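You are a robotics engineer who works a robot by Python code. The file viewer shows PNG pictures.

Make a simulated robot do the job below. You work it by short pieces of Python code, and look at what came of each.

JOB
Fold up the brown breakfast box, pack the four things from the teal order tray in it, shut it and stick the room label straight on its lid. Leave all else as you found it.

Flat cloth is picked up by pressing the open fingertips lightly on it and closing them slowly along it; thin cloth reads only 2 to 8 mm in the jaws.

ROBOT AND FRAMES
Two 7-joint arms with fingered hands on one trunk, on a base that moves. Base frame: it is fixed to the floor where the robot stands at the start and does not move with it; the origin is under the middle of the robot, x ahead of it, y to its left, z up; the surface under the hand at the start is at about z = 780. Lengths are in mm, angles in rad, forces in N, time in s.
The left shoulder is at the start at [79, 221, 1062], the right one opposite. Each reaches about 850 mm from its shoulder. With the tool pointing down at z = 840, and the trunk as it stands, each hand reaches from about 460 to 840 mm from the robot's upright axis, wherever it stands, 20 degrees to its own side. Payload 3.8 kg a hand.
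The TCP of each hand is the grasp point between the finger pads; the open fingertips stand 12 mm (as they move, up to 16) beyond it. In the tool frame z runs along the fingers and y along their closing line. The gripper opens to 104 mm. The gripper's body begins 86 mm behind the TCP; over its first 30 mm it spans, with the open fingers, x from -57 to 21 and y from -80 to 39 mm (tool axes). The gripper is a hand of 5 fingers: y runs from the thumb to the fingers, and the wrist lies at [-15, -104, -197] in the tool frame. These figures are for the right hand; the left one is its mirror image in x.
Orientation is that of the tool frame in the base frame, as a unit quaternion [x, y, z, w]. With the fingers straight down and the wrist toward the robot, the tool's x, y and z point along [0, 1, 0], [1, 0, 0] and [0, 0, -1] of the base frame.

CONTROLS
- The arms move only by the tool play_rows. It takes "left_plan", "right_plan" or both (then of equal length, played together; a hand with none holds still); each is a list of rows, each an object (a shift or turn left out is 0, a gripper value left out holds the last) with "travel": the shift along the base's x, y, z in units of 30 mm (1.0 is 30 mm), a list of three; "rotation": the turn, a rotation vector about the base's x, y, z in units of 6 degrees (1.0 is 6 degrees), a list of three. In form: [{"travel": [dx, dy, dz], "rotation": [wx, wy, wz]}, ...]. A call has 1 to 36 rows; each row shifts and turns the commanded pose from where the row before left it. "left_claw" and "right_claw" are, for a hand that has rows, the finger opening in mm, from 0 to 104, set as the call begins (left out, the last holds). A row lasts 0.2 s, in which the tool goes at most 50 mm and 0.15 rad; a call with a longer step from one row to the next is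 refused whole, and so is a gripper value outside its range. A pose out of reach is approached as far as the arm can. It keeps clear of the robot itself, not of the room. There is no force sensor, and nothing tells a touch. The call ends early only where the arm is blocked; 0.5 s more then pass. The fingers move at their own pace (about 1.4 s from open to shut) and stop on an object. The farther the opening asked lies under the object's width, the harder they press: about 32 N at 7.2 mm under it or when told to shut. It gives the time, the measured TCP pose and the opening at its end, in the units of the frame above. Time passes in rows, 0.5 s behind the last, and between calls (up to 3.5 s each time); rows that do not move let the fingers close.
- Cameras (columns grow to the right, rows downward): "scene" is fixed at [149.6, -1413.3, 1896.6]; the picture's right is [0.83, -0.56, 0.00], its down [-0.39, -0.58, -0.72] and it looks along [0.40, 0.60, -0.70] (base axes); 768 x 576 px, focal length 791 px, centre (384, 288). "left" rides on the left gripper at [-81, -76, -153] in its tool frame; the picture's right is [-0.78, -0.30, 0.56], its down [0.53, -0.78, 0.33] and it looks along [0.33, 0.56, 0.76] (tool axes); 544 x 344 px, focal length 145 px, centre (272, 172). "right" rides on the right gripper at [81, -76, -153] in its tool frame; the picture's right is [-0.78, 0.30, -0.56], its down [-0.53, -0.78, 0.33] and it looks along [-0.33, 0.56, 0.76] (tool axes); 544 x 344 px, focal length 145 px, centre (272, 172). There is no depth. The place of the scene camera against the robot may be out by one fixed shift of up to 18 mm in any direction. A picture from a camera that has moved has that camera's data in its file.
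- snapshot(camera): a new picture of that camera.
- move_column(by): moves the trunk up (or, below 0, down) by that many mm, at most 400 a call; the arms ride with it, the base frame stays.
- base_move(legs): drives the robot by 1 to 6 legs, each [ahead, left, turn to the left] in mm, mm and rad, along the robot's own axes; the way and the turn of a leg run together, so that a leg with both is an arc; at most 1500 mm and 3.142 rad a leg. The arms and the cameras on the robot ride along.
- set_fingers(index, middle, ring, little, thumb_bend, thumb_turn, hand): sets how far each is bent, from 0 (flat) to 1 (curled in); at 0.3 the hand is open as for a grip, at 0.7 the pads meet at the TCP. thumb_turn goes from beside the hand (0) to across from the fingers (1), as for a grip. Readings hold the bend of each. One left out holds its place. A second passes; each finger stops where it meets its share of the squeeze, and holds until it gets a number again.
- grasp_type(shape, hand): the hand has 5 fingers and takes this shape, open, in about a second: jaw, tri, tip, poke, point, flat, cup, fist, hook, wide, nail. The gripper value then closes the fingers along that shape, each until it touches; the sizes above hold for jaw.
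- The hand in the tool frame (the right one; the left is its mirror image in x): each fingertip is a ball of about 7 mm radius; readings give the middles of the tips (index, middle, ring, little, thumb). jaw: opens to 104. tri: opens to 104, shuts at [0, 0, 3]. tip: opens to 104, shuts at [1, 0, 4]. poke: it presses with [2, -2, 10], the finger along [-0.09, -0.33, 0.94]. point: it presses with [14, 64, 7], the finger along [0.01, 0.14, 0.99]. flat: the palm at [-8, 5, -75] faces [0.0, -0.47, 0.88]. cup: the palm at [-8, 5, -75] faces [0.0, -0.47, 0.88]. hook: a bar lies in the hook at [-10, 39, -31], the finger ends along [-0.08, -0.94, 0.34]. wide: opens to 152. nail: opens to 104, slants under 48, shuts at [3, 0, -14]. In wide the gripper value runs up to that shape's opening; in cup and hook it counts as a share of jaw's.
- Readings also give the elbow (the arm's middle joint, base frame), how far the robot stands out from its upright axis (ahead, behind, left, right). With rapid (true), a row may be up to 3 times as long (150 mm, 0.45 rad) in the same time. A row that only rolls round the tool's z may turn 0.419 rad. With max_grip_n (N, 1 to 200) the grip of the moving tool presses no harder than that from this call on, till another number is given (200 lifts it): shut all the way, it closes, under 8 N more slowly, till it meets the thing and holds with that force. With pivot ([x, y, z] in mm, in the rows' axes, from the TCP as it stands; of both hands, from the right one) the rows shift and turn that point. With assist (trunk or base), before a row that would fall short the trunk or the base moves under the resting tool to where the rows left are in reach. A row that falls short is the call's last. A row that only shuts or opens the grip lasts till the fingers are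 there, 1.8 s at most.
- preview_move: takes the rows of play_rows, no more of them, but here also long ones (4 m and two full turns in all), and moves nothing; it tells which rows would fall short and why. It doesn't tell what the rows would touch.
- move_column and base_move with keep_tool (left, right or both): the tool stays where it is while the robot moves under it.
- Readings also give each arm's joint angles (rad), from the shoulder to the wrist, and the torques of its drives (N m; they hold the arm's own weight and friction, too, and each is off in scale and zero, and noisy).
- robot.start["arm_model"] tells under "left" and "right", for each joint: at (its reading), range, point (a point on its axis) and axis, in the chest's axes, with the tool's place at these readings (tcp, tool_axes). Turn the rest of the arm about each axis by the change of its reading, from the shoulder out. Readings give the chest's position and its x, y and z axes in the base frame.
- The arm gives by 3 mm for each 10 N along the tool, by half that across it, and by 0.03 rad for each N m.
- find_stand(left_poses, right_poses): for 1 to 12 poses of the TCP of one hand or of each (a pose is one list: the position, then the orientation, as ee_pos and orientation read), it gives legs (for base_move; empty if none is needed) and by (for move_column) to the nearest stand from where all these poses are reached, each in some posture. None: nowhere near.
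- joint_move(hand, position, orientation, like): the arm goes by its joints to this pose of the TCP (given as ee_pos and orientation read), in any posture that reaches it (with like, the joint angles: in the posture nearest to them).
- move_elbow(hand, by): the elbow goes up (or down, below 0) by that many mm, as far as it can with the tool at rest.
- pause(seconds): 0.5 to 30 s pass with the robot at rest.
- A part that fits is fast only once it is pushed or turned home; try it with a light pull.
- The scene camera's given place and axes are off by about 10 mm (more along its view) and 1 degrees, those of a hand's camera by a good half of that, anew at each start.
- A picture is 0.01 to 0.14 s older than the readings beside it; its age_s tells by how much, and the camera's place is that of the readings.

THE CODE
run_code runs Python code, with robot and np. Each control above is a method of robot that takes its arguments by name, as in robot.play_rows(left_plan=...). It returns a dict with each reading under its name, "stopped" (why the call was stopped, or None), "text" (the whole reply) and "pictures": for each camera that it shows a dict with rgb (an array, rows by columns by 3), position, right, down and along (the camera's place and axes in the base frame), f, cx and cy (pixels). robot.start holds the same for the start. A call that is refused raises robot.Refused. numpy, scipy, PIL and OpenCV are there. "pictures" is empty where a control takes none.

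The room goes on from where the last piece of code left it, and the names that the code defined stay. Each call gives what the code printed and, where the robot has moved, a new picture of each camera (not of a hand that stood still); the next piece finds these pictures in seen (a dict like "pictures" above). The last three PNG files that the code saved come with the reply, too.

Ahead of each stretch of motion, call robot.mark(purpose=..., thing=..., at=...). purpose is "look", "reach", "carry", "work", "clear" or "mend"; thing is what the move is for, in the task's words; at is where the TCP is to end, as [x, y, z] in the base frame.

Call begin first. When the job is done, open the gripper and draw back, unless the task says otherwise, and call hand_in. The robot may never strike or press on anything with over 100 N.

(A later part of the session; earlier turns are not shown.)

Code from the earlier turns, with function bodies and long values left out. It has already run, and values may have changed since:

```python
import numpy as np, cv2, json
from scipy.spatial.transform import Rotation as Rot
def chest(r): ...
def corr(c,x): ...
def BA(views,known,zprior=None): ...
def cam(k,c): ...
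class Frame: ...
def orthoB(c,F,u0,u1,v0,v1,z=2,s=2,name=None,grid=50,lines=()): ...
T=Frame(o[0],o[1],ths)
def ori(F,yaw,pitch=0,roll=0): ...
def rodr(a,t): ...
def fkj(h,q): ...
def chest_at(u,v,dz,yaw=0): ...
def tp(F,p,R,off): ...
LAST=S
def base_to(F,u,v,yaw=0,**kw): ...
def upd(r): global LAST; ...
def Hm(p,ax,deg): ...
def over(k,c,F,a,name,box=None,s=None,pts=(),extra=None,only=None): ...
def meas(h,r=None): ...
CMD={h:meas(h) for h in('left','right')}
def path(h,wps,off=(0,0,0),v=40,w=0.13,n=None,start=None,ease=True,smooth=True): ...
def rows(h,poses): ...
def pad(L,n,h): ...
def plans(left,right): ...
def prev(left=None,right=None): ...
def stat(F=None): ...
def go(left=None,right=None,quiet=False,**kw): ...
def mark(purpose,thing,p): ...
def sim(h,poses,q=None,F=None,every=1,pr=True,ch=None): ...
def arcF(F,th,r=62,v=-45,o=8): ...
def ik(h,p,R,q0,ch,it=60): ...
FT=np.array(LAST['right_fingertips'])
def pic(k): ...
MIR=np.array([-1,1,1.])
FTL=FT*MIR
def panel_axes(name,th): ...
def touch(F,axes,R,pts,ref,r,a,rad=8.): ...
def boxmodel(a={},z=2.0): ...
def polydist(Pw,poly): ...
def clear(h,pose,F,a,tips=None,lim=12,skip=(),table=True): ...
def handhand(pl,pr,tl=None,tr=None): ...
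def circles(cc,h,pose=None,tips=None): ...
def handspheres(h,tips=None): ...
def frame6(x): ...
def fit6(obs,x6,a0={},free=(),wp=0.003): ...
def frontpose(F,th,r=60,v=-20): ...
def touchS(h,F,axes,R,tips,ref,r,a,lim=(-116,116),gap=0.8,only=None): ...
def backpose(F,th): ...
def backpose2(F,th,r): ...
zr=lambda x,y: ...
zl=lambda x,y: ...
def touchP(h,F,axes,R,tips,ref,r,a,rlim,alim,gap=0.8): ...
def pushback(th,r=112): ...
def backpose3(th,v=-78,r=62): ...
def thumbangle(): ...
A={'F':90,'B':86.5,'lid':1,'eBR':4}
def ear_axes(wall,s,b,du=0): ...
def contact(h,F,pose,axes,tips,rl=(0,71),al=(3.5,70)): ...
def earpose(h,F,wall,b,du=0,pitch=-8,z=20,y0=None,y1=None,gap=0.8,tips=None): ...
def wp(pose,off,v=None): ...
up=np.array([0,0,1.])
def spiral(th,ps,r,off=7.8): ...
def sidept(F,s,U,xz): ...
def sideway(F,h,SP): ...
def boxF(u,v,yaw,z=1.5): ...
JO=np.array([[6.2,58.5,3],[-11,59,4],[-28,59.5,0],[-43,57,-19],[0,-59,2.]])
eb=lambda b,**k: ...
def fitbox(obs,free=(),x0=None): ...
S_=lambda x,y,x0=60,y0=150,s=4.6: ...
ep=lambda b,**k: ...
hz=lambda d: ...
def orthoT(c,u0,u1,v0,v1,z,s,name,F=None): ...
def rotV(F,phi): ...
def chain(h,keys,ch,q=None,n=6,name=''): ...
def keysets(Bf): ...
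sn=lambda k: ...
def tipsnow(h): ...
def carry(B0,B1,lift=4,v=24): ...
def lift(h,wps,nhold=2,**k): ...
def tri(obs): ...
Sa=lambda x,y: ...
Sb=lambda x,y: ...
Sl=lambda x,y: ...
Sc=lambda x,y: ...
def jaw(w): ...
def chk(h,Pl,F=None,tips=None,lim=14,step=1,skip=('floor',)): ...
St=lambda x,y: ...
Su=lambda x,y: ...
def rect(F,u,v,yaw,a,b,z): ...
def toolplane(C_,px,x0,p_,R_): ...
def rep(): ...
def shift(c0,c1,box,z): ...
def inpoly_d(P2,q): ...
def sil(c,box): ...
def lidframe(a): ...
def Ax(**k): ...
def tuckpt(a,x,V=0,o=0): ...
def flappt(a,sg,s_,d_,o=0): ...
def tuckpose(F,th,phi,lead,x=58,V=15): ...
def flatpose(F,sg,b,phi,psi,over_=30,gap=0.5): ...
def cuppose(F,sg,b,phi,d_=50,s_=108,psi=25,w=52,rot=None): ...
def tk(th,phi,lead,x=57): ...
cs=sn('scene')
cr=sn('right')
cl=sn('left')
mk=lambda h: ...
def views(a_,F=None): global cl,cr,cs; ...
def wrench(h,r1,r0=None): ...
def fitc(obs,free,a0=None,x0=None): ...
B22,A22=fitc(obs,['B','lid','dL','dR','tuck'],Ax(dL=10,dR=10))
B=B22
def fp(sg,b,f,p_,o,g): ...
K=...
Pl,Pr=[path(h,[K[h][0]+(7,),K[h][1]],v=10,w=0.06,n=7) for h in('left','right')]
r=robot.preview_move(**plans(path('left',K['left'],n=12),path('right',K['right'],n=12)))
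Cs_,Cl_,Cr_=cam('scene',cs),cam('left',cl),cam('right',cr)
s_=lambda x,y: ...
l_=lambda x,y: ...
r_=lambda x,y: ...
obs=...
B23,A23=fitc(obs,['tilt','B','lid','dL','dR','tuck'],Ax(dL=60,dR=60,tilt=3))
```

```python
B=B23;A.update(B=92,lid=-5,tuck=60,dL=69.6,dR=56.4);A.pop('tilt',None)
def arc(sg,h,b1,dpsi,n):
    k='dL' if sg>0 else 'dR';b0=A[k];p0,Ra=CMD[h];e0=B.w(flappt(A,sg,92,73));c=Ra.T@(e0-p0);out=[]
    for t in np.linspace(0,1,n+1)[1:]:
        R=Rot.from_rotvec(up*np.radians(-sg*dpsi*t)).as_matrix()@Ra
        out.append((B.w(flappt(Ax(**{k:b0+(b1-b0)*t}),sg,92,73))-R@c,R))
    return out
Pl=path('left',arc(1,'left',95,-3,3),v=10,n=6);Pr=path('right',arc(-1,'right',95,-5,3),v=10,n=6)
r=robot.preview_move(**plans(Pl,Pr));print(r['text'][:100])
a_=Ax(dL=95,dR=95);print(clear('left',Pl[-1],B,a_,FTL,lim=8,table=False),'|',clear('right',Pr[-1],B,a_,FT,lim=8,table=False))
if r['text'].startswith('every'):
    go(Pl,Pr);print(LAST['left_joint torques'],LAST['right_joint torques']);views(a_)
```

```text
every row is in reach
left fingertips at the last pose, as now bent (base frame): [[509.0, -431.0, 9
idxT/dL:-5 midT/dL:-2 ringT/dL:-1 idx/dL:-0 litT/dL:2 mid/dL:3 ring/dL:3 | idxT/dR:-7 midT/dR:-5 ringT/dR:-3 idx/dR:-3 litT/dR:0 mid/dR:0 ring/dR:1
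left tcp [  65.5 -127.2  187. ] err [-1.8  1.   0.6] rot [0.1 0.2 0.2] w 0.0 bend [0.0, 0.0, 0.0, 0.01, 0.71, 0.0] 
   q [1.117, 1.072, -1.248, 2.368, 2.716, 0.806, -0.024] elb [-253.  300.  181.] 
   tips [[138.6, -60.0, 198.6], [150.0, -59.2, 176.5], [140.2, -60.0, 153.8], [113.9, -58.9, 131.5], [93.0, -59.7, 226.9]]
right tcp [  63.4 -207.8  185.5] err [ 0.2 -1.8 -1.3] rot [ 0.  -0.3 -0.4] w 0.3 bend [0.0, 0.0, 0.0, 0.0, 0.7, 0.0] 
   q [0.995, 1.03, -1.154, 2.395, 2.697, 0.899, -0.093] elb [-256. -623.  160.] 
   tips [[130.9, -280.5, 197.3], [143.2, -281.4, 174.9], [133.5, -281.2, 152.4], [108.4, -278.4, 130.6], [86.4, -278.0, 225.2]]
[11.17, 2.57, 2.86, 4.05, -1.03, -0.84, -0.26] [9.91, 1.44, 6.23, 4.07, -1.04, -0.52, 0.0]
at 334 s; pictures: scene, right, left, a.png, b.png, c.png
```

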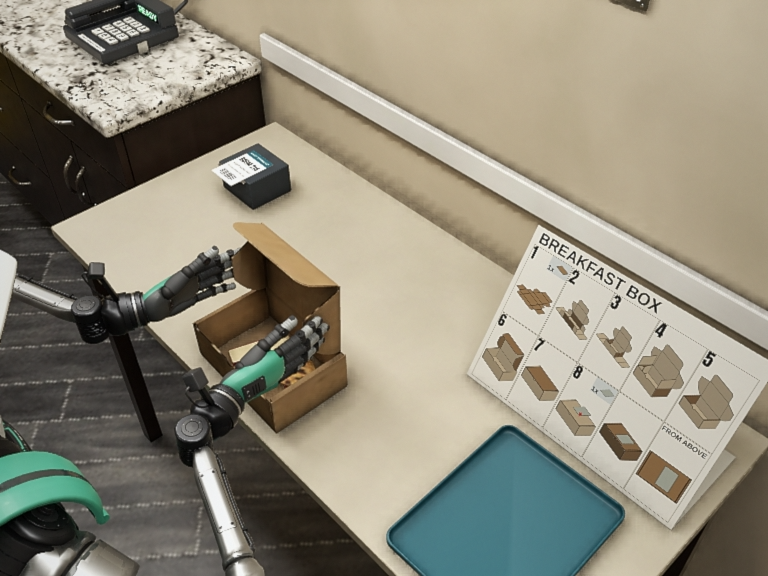

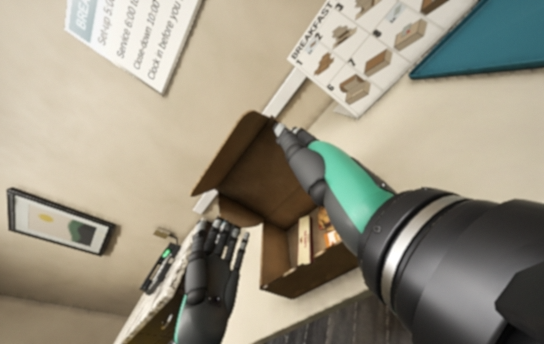

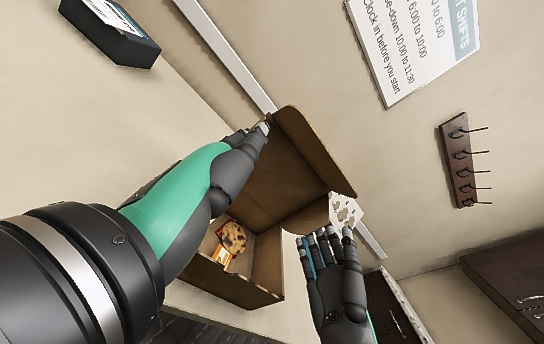

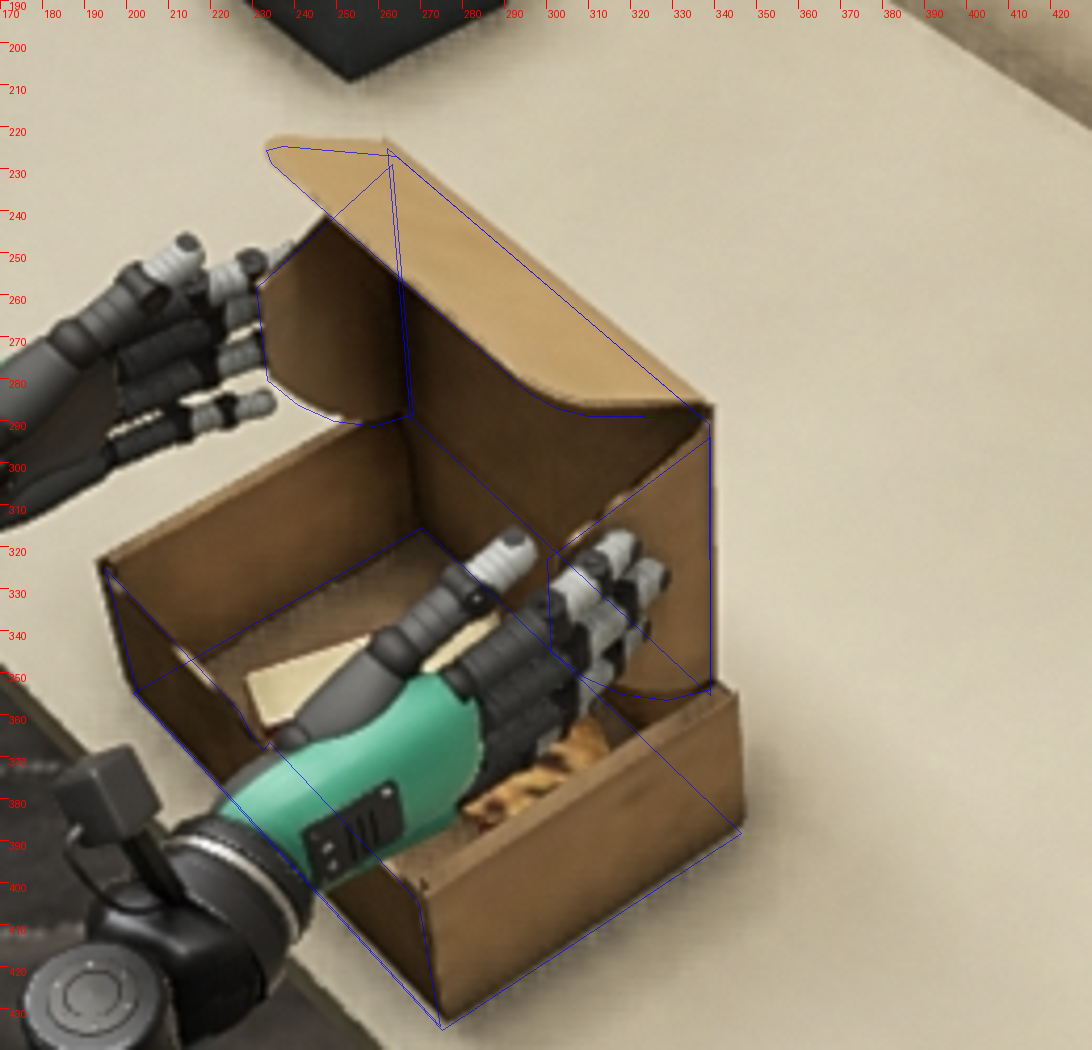

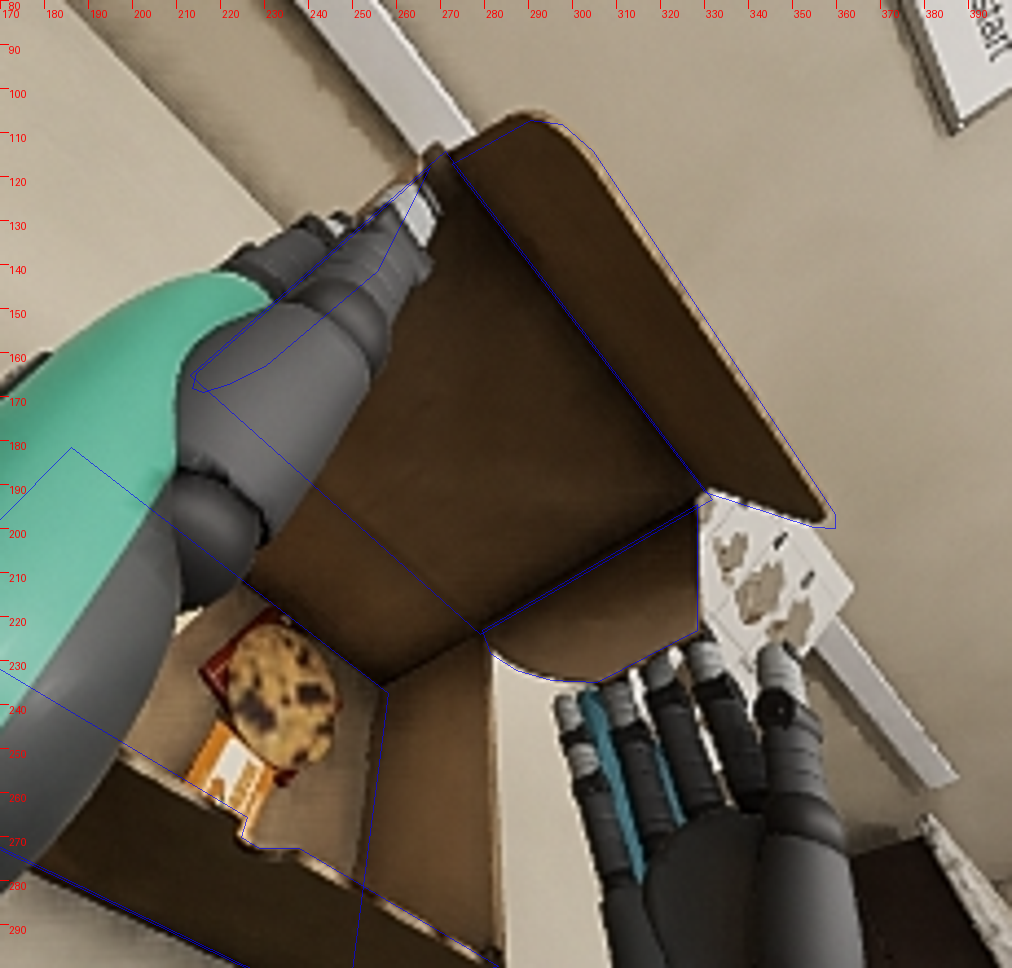

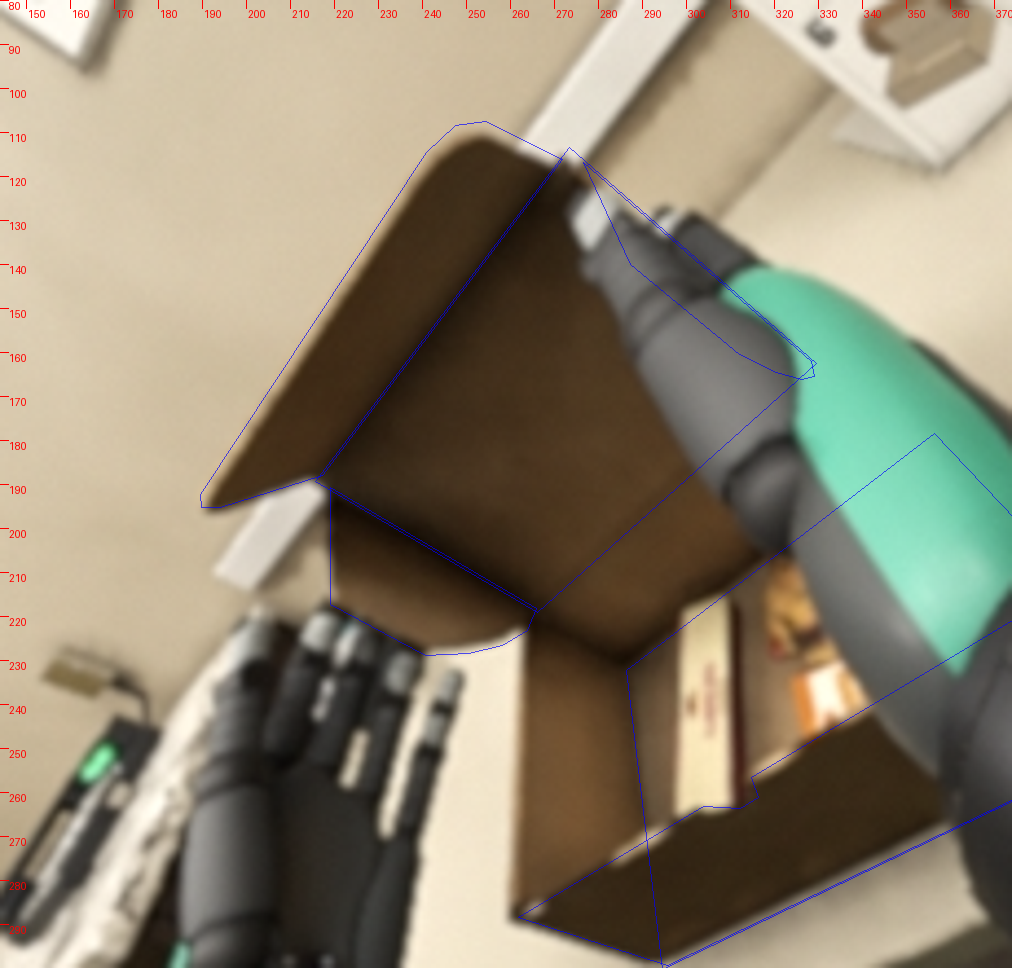

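```python
A.update(dL=95,dR=95);B=boxF(105,-168,-2.2)
aR=Ax(dL=48,dR=48,B=89,lid=0)
def ready(sg): return (B.w([84,sg*182,192]),ori(B,-sg*20,0,-sg*90))
PP={}
for sg,h in((1,'left'),(-1,'right')):
    W=arc(sg,h,52,8,2);W=[(p+B.R@[-2*i,sg*3*(i+1),0],R) for i,(p,R) in enumerate(W)]
    W=[w_+(14,) for w_ in W]+[(B.w([5,sg*160,188]),ori(B,sg*5,0,-sg*90)),ready(sg)]
    PP[h]=path(h,W,v=30,w=0.12,n=13)
    for i,q_ in enumerate(PP[h]):
        s=clear(h,q_,B,aR,FT*(MIR if sg>0 else 1),lim=12,table=False)
        if s and i>2: print(h,i,s)
    print(clear(h,PP[h][-1],B,aR,JO*(MIR if sg>0 else 1),lim=30,table=False))
print(len(PP['left']),len(PP['right']));r=robot.preview_move(**plans(PP['left'],PP['right']));print(r['text'][:100])
q,e=sim('left',PP['left'],every=3);q,e=sim('right',PP['right'],every=3)
```

```text
left 3 mid/dL:-7 ringT/dL:-7 ring/dL:-4 idxT/dL:-3 midT/dL:-1 idx/dL:0
left 4 idx/dL:-6 idxT/dL:-2 ring/dL:-2 mid/dL:-1 ringT/dL:3 litT/dL:8 midT/dL:8
left 5 idx/dL:8 litT/dL:10 ring/dL:11 idxT/dL:11

right 3 mid/dR:-7 ringT/dR:-7 ring/dR:-4 idxT/dR:-3 midT/dR:-2 idx/dR:1
right 4 idx/dR:-7 idxT/dR:-3 ring/dR:-2 mid/dR:-1 ringT/dR:3 midT/dR:8 litT/dR:9
right 5 idx/dR:7 idxT/dR:10 litT/dR:11 ring/dR:11

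13 13
every row is in reach
left fingertips at the last pose, as now bent (base frame): [[651.0, -350.0, 9
1 0.0 [ 1.12  1.1  -1.25  2.36  2.71  0.76  0.  ] mg 0.15 j 4 elb [-258.  303.  184.] wr [-117.    5.  171.]
4 0.0 [ 1.11  1.26 -1.21  2.33  2.61  0.53  0.18] mg 0.18 j 4 elb [-290.  325.  211.] wr [-104.   56.  171.]
7 0.0 [ 0.49  1.15 -0.43  2.11  1.76 -0.09  0.96] mg 0.4 j 4 elb [-327.  317.  159.] wr [-52. 136. 172.]
10 0.0 [ 0.73  0.72 -0.22  1.55  2.11 -0.92  0.4 ] mg 0.76 j 5 elb [-255.  243.   94.] wr [ 62. 213. 176.]
13 0.0 [ 1.22  0.49 -0.36  0.81  2.12 -1.42  0.15] mg 0.59 j 6 elb [-151.  183.  154.] wr [174. 233. 178.]
1 0.0 [ 1.    1.07 -1.15  2.4   2.71  0.86 -0.07] mg 0.11 j 4 elb [-260. -629.  167.] wr [-129. -327.  172.]
4 0.0 [ 0.98  1.26 -1.11  2.4   2.65  0.64  0.1 ] mg 0.12 j 4 elb [-295. -656.  203.] wr [-121. -379.  171.]
7 0.0 [ 0.81  1.38 -0.86  2.21  2.07  0.19  0.78] mg 0.31 j 4 elb [-324. -670.  225.] wr [ -75. -461.  172.]
10 0.0 [ 1.51  1.25 -1.49  1.68  0.21  0.55  2.75] mg 0.25 j 7 elb [-266. -654.  245.] wr [  36. -542.  176.]
13 0.0 [ 1.65  0.9  -1.6   1.05  0.09  1.08  2.92] mg 0.08 j 7 elb [-179. -596.  243.] wr [ 143. -573.  179.]
at 334 s; pictures: scene
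```

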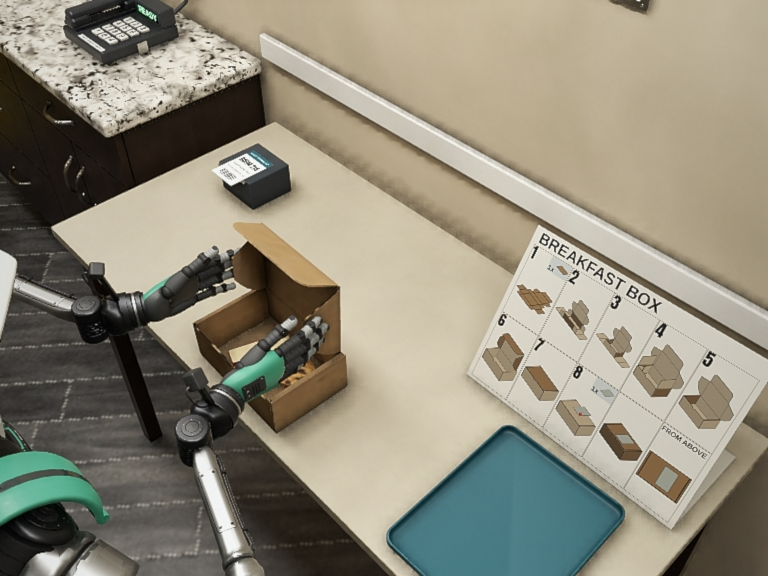

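```python
for rl in(82,74):
  for sg,h in((1,'left'),(-1,'right')):
    W=arc(sg,h,52,8,2);W=[(p+B.R@[-2*i,sg*3*(i+1),0],R) for i,(p,R) in enumerate(W)]
    W=[w_+(14,) for w_ in W]+[(B.w([5,sg*160,186]),ori(B,sg*5,0,-sg*rl)),ready(sg)]
    PP[h,rl]=path(h,W,v=30,w=0.12,n=13)
    q=np.array(LAST[h+'_joint angles']);o=[]
    for p,R in PP[h,rl]: q,er,mg,pts=ik(h,p,R,q,chest(LAST),it=14);o.append(q[4:].round(1).tolist())
    print(h,rl,o[3:])
```

```text
left 82 [[2.6, 0.5, 0.2], [2.5, 0.4, 0.3], [2.4, 0.3, 0.4], [2.2, -0.0, 0.6], [2.1, -0.4, 0.5], [2.2, -0.6, 0.4], [2.2, -0.8, 0.4], [2.2, -1.1, 0.3], [2.3, -1.3, 0.2], [2.2, -1.4, 0.1]]
right 82 [[2.6, 0.6, 0.1], [2.6, 0.5, 0.2], [2.5, 0.4, 0.3], [2.3, 0.1, 0.5], [2.2, -0.2, 0.6], [2.2, -0.5, 0.5], [2.2, -0.7, 0.4], [2.3, -0.9, 0.3], [2.3, -1.1, 0.2], [2.3, -1.2, 0.2]]
left 74 [[2.6, 0.5, 0.2], [2.5, 0.4, 0.3], [2.5, 0.2, 0.3], [2.5, -0.1, 0.4], [2.4, -0.3, 0.4], [2.6, -0.5, 0.2], [2.6, -0.7, 0.1], [2.6, -0.9, 0.1], [2.6, -1.2, 0.0], [2.6, -1.3, 0.0]]
right 74 [[2.6, 0.6, 0.1], [2.6, 0.5, 0.2], [2.6, 0.3, 0.2], [2.8, 0.1, 0.1], [2.7, -0.1, 0.2], [2.8, -0.3, 0.1], [2.9, -0.5, -0.0], [2.9, -0.7, -0.0], [2.8, -1.0, -0.0], [2.8, -1.1, -0.0]]
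at 334 s; pictures: none, as the robot has not moved
```

```python
for sg,h in((1,'left'),(-1,'right')):
    W=arc(sg,h,52,8,2);W=[(p+B.R@[-2*i,sg*3*(i+1),0],R) for i,(p,R) in enumerate(W)]
    W=[w_+(14,) for w_ in W]+[(B.w([5,sg*162,186]),ori(B,sg*5,0,-sg*80)),ready(sg)]
    PP[h]=path(h,W,v=30,w=0.12,n=14)
r=robot.preview_move(**plans(PP['left'],PP['right']));print(r['text'][:60])
if r['text'].startswith('every'):
    mark('reach','lid corners: side flaps and lid together',ready(-1)[0])
    go(PP['left'],PP['right']);views(aR)
```

```text
every row is in reach
left fingertips at the last pose, as n
left tcp [195.3   9.8 194.4] err [-0.7 -0.8  0.9] rot [ 0.  -0.1 -0. ] w 95.7 bend [0.01, 0.0, 0.0, 0.01, 0.71, 0.0] 
   q [1.283, 0.585, -0.634, 0.812, 2.381, -1.339, 0.091] elb [-156.  203.  171.] 
   tips [[294.2, -2.8, 206.6], [300.5, -11.6, 183.6], [294.5, -5.3, 161.5], [278.8, 15.7, 139.0], [264.9, 31.7, 234.3]]
right tcp [ 182.1 -355.9  192. ] err [ 0.2 -2.8 -1.5] rot [-0.3 -0.1  0.1] w 0.3 bend [0.0, 0.0, 0.0, 0.0, 0.7, 0.0] 
   q [1.141, 0.707, -0.572, 1.047, 2.396, -1.21, 0.145] elb [-186. -564.  154.] 
   tips [[280.7, -349.0, 204.1], [289.0, -341.6, 181.3], [283.2, -348.5, 158.9], [265.1, -367.0, 137.1], [250.8, -382.9, 231.8]]
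at 337 s; pictures: scene, right, left, a.png, b.png, c.png
```

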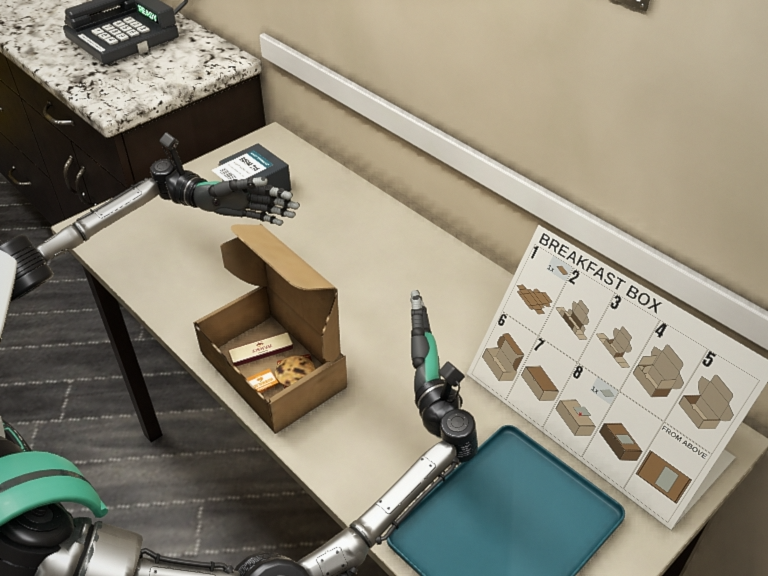

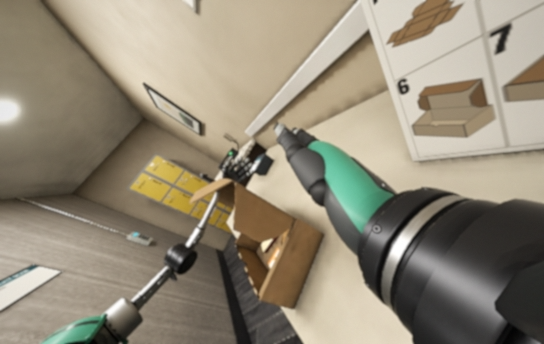

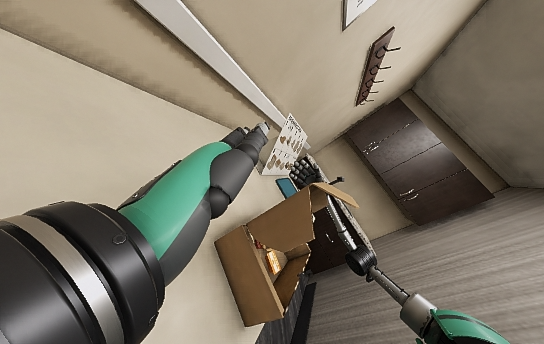

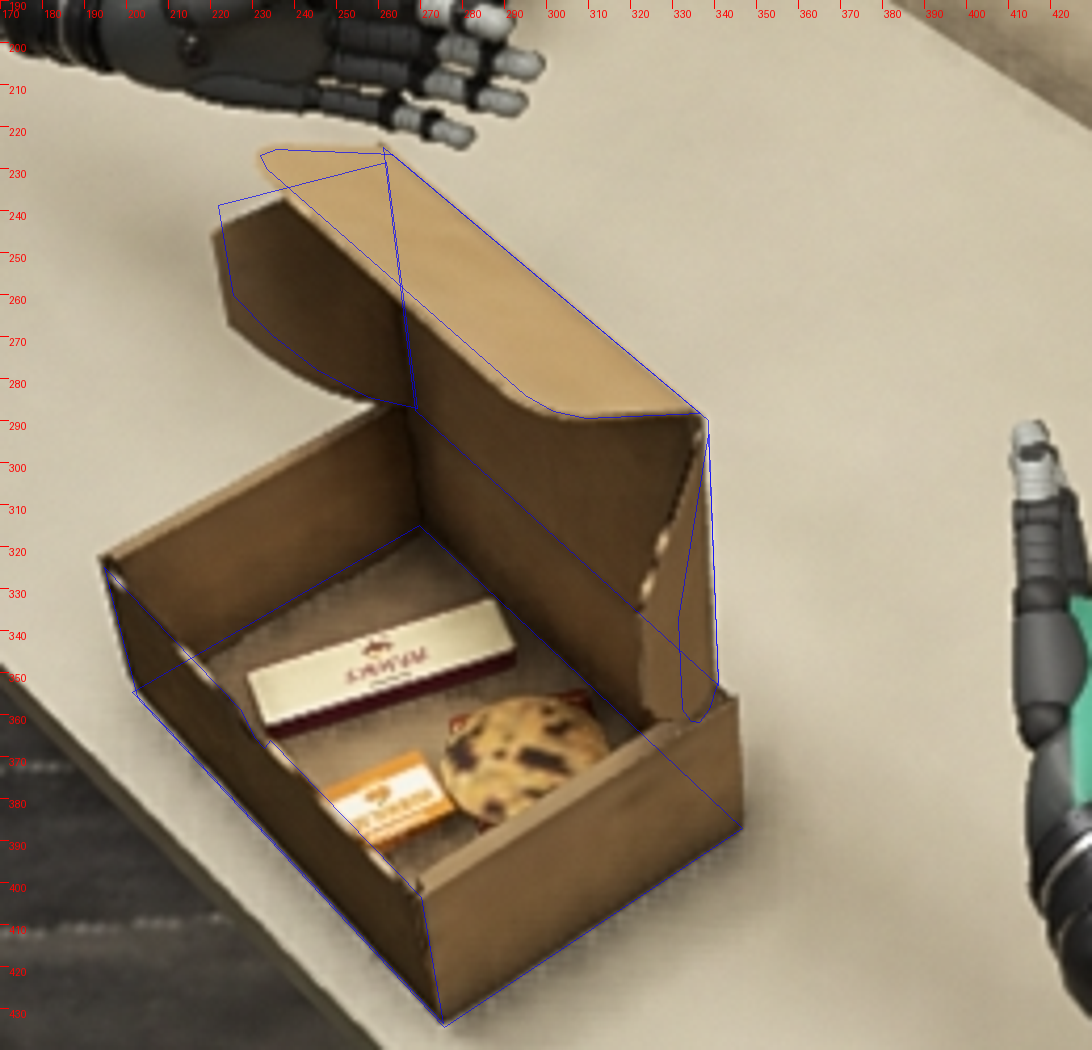

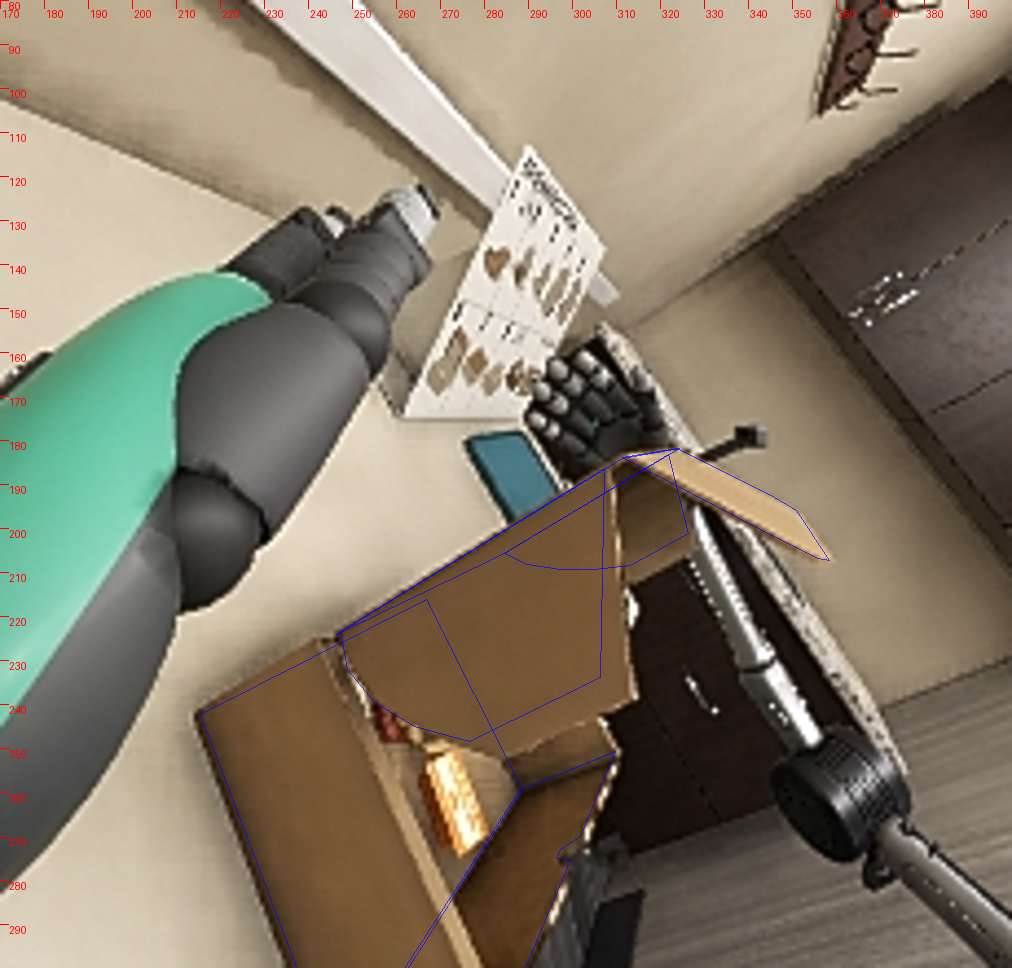

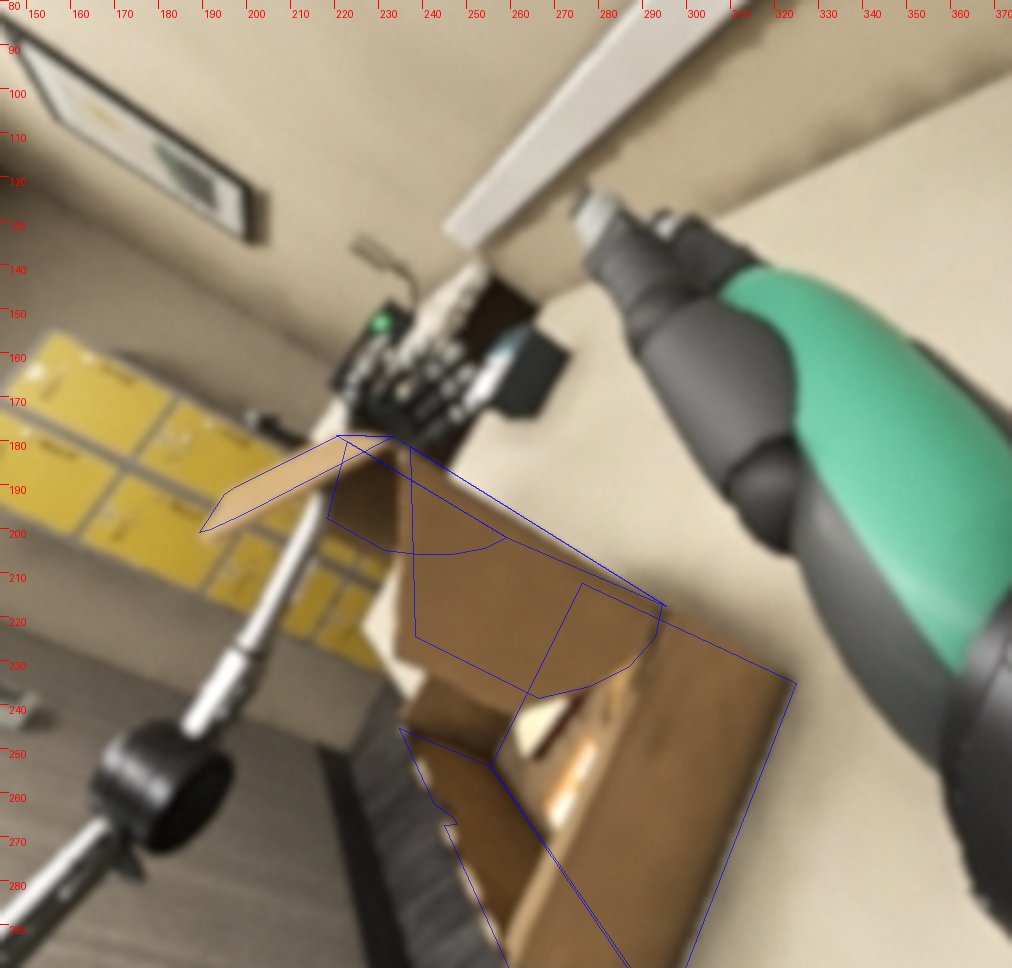

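```python
Cs_,Cl_,Cr_=cam('scene',cs),cam('left',cl),cam('right',cr)
obs=[(Cs_,'floor',0,s_(131,688)),(Cs_,'floor',3,s_(444,1022)),(Cs_,'floor',2,s_(743,828)),(Cs_,'OL',1,s_(101,560)),(Cs_,'OR',2,s_(738,695)),(Cs_,'lid',1,s_(381,144)),(Cs_,'lid',2,s_(705,416)),(Cs_,'dL',5,s_(212,234)),(Cs_,'dL',4,s_(228,324)),(Cs_,'dR',5,s_(640,612)),(Cs_,'tuck',(3,4),s_(420,322)),
 (Cl_,'lid',1,l_(620,457)),(Cl_,'lid',0,l_(335,640)),(Cl_,'dL',5,l_(638,698)),(Cl_,'dL',4,l_(505,758)),(Cl_,'floor',1,l_(195,712)),(Cl_,'dR',5,l_(692,553)),
 (Cr_,'lid',2,r_(398,442)),(Cr_,'dR',5,r_(393,658)),(Cr_,'dR',4,r_(520,718)),(Cr_,'floor',2,r_(793,682))]
B24,A24=fitc(obs,['B','lid','dL','dR','tuck'],Ax(dL=60,dR=60,B=90,lid=0))
B=B24;A.update(A24)
upd(robot.grasp_type(shape='jaw',hand='left'));upd(robot.grasp_type(shape='jaw',hand='right'));stat(B)
views(A)
```

```text
u v yaw [ 106.8 -166.    -2.5] {'B': np.float64(92.2), 'lid': np.float64(-3.8), 'dL': np.float64(64.6), 'dR': np.float64(57.5), 'tuck': np.float64(64.5)} res [0.8 0.4 0.5 0.1 0.9 0.3 1.  0.2 0.2 0.6 0.  0.5 0.3 1.  0.4 0.2 1.6 1.7 1.3 2.2 0.8]
left tcp [ 80.2 180.3 191.8] err [-1.1 -0.1 -0.2] rot [-0.  0.  0.] w 96.5 bend [0.31, 0.3, 0.3, 0.33, 0.34, 0.97] 
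   q [1.283, 0.585, -0.634, 0.812, 2.381, -1.339, 0.091] elb [-278.  357.  170.] 
   tips [[133.9, 158.1, 198.6], [134.3, 156.4, 180.3], [136.3, 159.5, 164.5], [135.5, 178.1, 150.1], [23.5, 197.9, 191.8]]
right tcp [  83.8 -186.7  190.3] err [ 0.5 -3.  -1.7] rot [-0.3 -0.1  0.1] w 97.4 bend [0.28, 0.28, 0.25, 0.26, 0.32, 0.89] 
   q [1.14, 0.709, -0.572, 1.051, 2.396, -1.206, 0.145] elb [-275. -410.  152.] 
   tips [[141.2, -163.7, 196.6], [141.3, -162.0, 179.9], [145.6, -164.9, 162.3], [147.7, -185.7, 146.5], [33.8, -200.8, 200.9]]
at 339 s; pictures: scene, right, a.png, b.png, c.png
```

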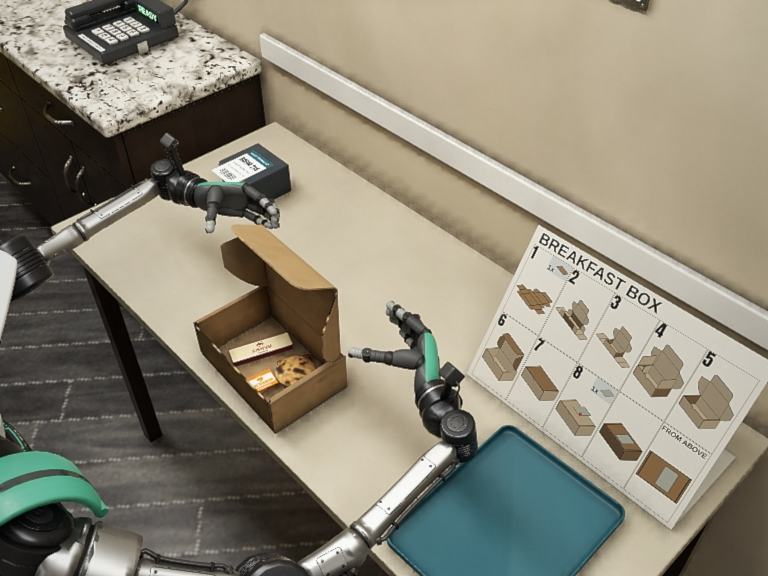

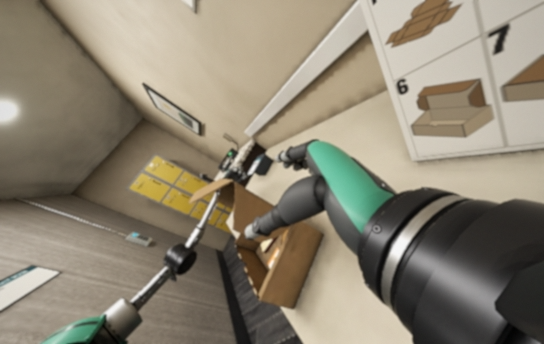

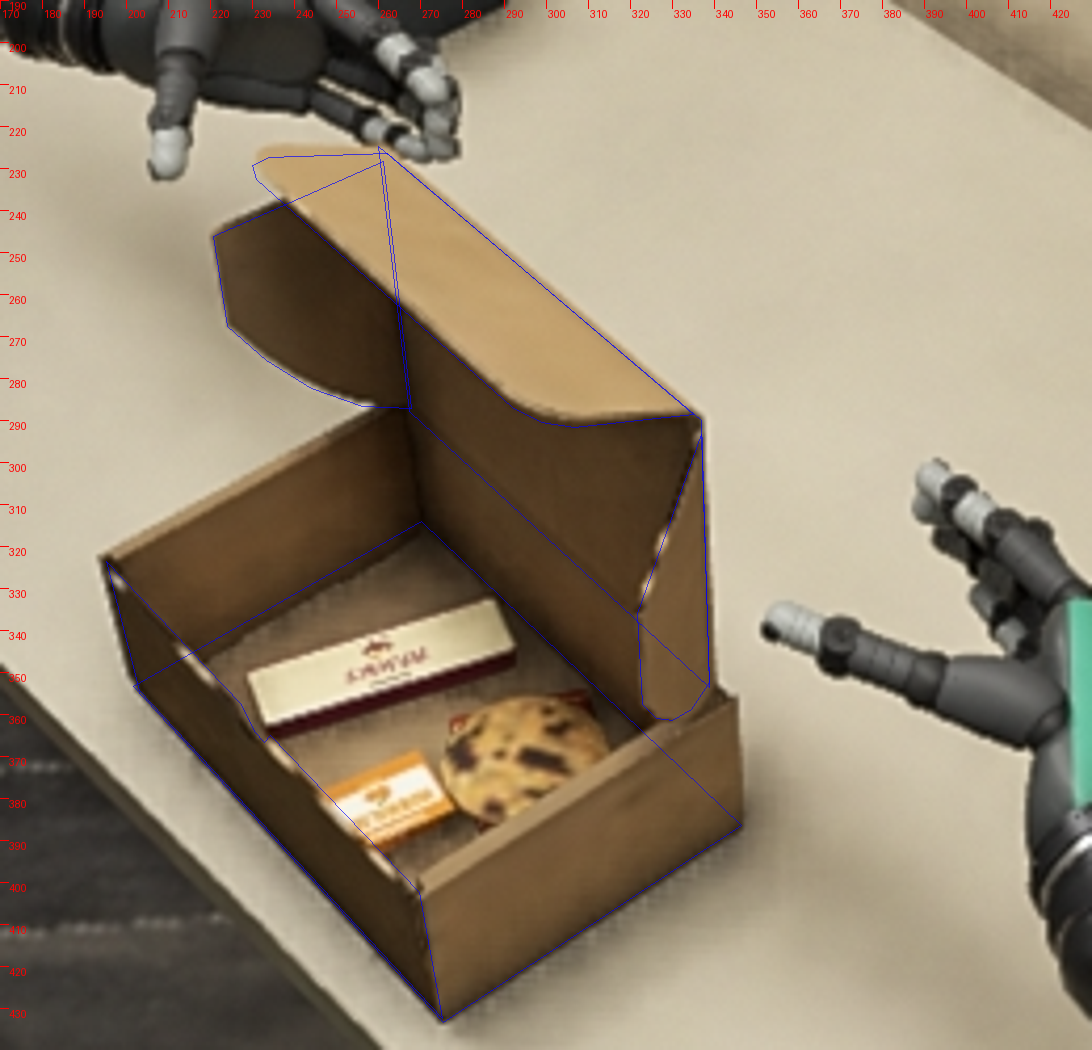

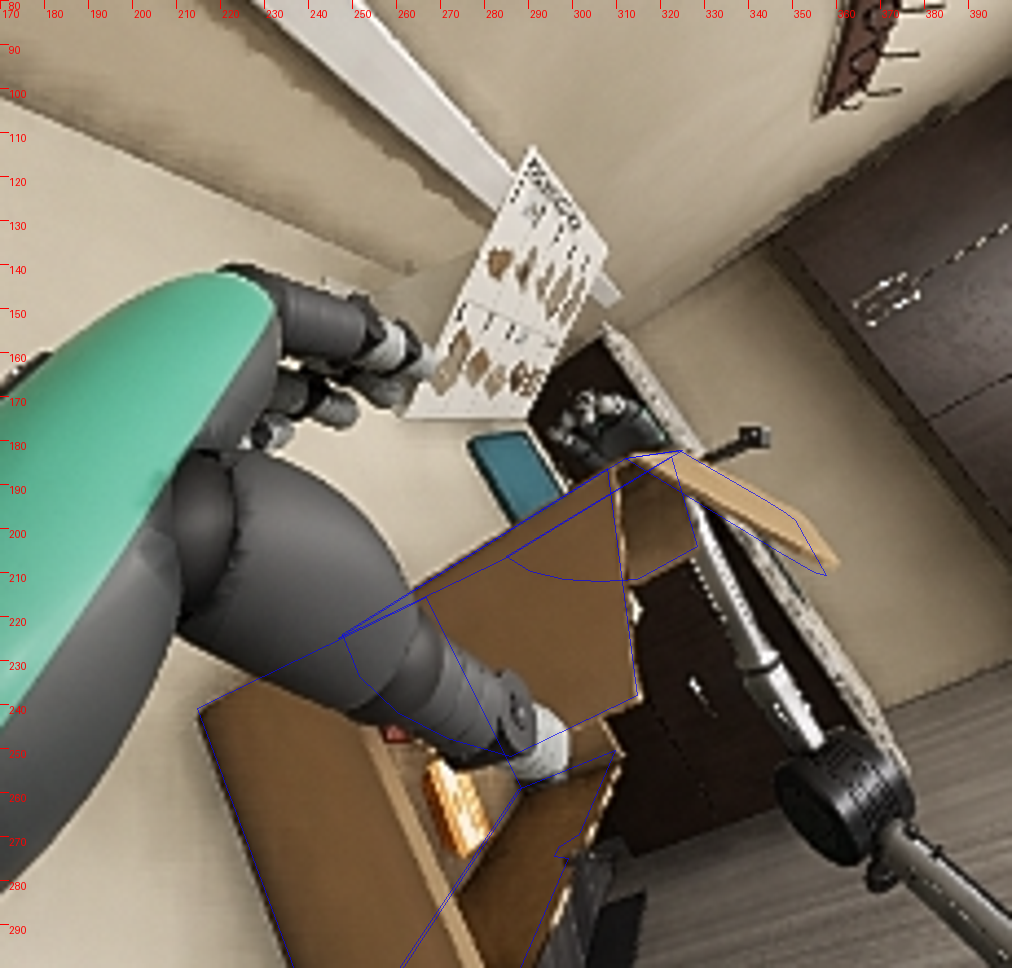

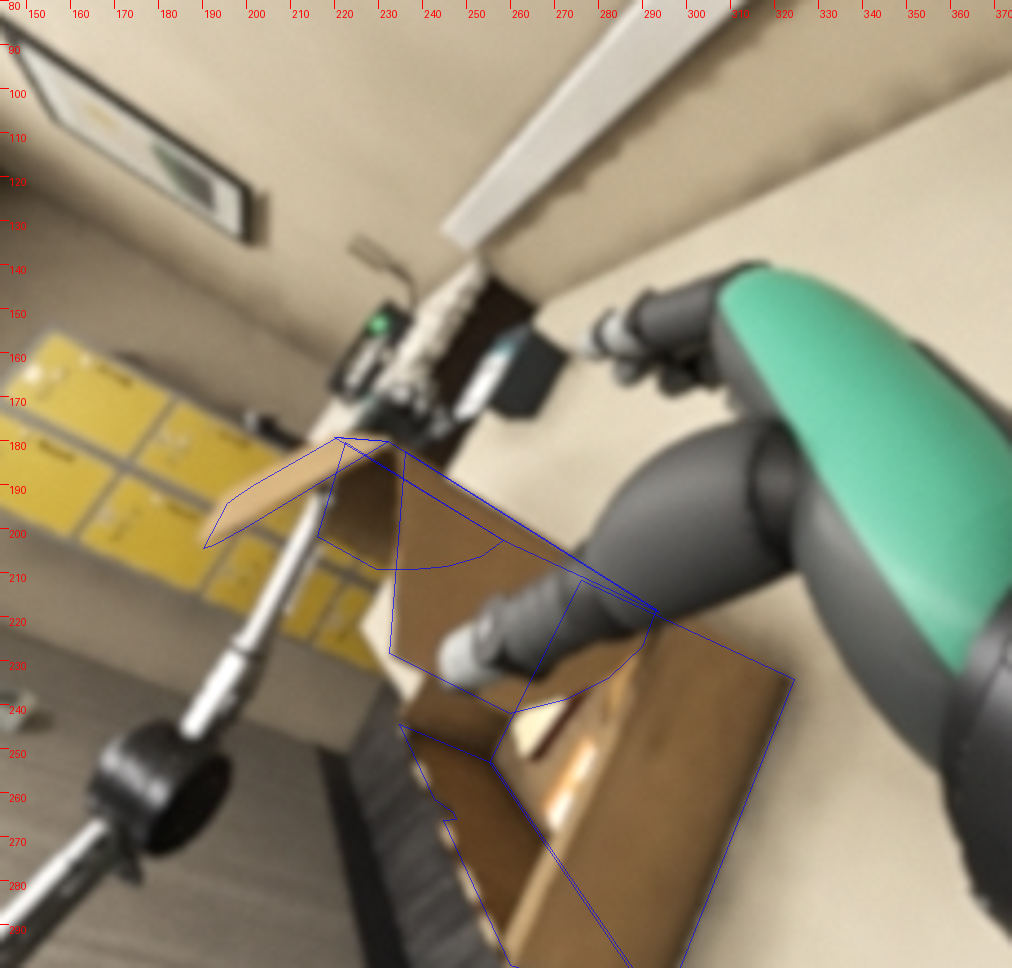

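```python
A['tuck']=62
def cup(sg,b,phi,s_=106,d_=48,psi=28,w=48,o=9.0):
    m=MIR if sg>0 else np.ones(3);a=Ax(lid=phi,dL=b,dR=b);R=rotV(B,phi-(90-A['B']))@ori(B,-sg*psi,0,-sg*90)
    return B.w(flappt(a,sg,s_,d_,o))-R@(jaw(w)[4]*m),R
l0=A['lid']
for sg,h in((1,'left'),(-1,'right')):
    W=[cup(sg,58,l0,psi=24,o=20)+(14,),cup(sg,62,l0,psi=25)+(10,),cup(sg,80,l0,psi=27)+(10,),cup(sg,98,l0)+(9,)]
    PP[h]=path(h,W,n=10);m=MIR if sg>0 else 1
    print(h,[B.l(w_[0]).round().tolist() for w_ in W]);print(clear(h,PP[h][-1],B,Ax(dL=98,dR=98),jaw(48)*m,lim=10,table=False))
    print('  at end:',clear(h,cup(sg,98,52),B,Ax(dL=98,dR=98,lid=52),jaw(48)*m,lim=20))
r=robot.preview_move(**plans(PP['left'],PP['right']));print(r['text'][:60],len(PP['left']),len(PP['right']))
if r['text'].startswith('every'):
    mark('work','fold the side flaps in and lower the lid',cup(-1,98,52)[0])
    go(PP['left'],PP['right'],left_claw=48,right_claw=48,quiet=True);stat(B);views(Ax(dL=98,dR=98))
```

```text
left [[76.0, 139.0, 190.0], [68.0, 127.0, 190.0], [60.0, 112.0, 190.0], [56.0, 97.0, 190.0]]
midT/lid:-2 idxT/lid:-2 ringT/lid:0 thT/dL:0 litT/lid:7 idx/lid:9
  at end: midT/lid:-2 idxT/lid:-2 ringT/lid:0 thT/dL:0 litT/lid:7 idx/lid:9 th/dL:11 mid/lid:13
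right [[76.0, -139.0, 190.0], [68.0, -127.0, 190.0], [60.0, -112.0, 190.0], [56.0, -97.0, 190.0]]
midT/lid:-2 idxT/lid:-2 ringT/lid:0 thT/dR:0 litT/lid:7 idx/lid:9
  at end: midT/lid:-2 idxT/lid:-2 ringT/lid:0 thT/dR:0 litT/lid:7 idx/lid:9 th/dR:11 mid/lid:13
every row is in reach
left fingertips at the last pose, as n 10 10
left tcp [ 55.9  96.3 190.8] err [-0.6 -0.7  0.4] rot [ 0.  0. -0.] w 50.5 bend [0.52, 0.52, 0.51, 0.51, 0.5, 1.0] 
   q [1.251, 0.52, -0.695, 0.962, 2.381, -1.292, 0.157] elb [-271.  338.  156.] 
   tips [[81.3, 78.1, 195.6], [81.5, 78.2, 179.3], [83.2, 80.0, 162.2], [90.3, 90.7, 146.7], [23.3, 110.4, 191.4]]
right tcp [ 54.3 -97.6 190.3] err [-2.1 -0.6 -0.1] rot [-0.  0.  0.] w 49.1 bend [0.52, 0.51, 0.52, 0.51, 0.5, 1.0] 
   q [1.136, 0.623, -0.649, 1.173, 2.372, -1.145, 0.211] elb [-265. -390.  143.] 
   tips [[79.6, -79.1, 195.2], [79.4, -79.8, 178.6], [81.9, -82.6, 162.9], [88.6, -92.2, 146.5], [23.2, -110.8, 191.6]]
at 344 s; pictures: scene, right, left, a.png, b.png, c.png
```

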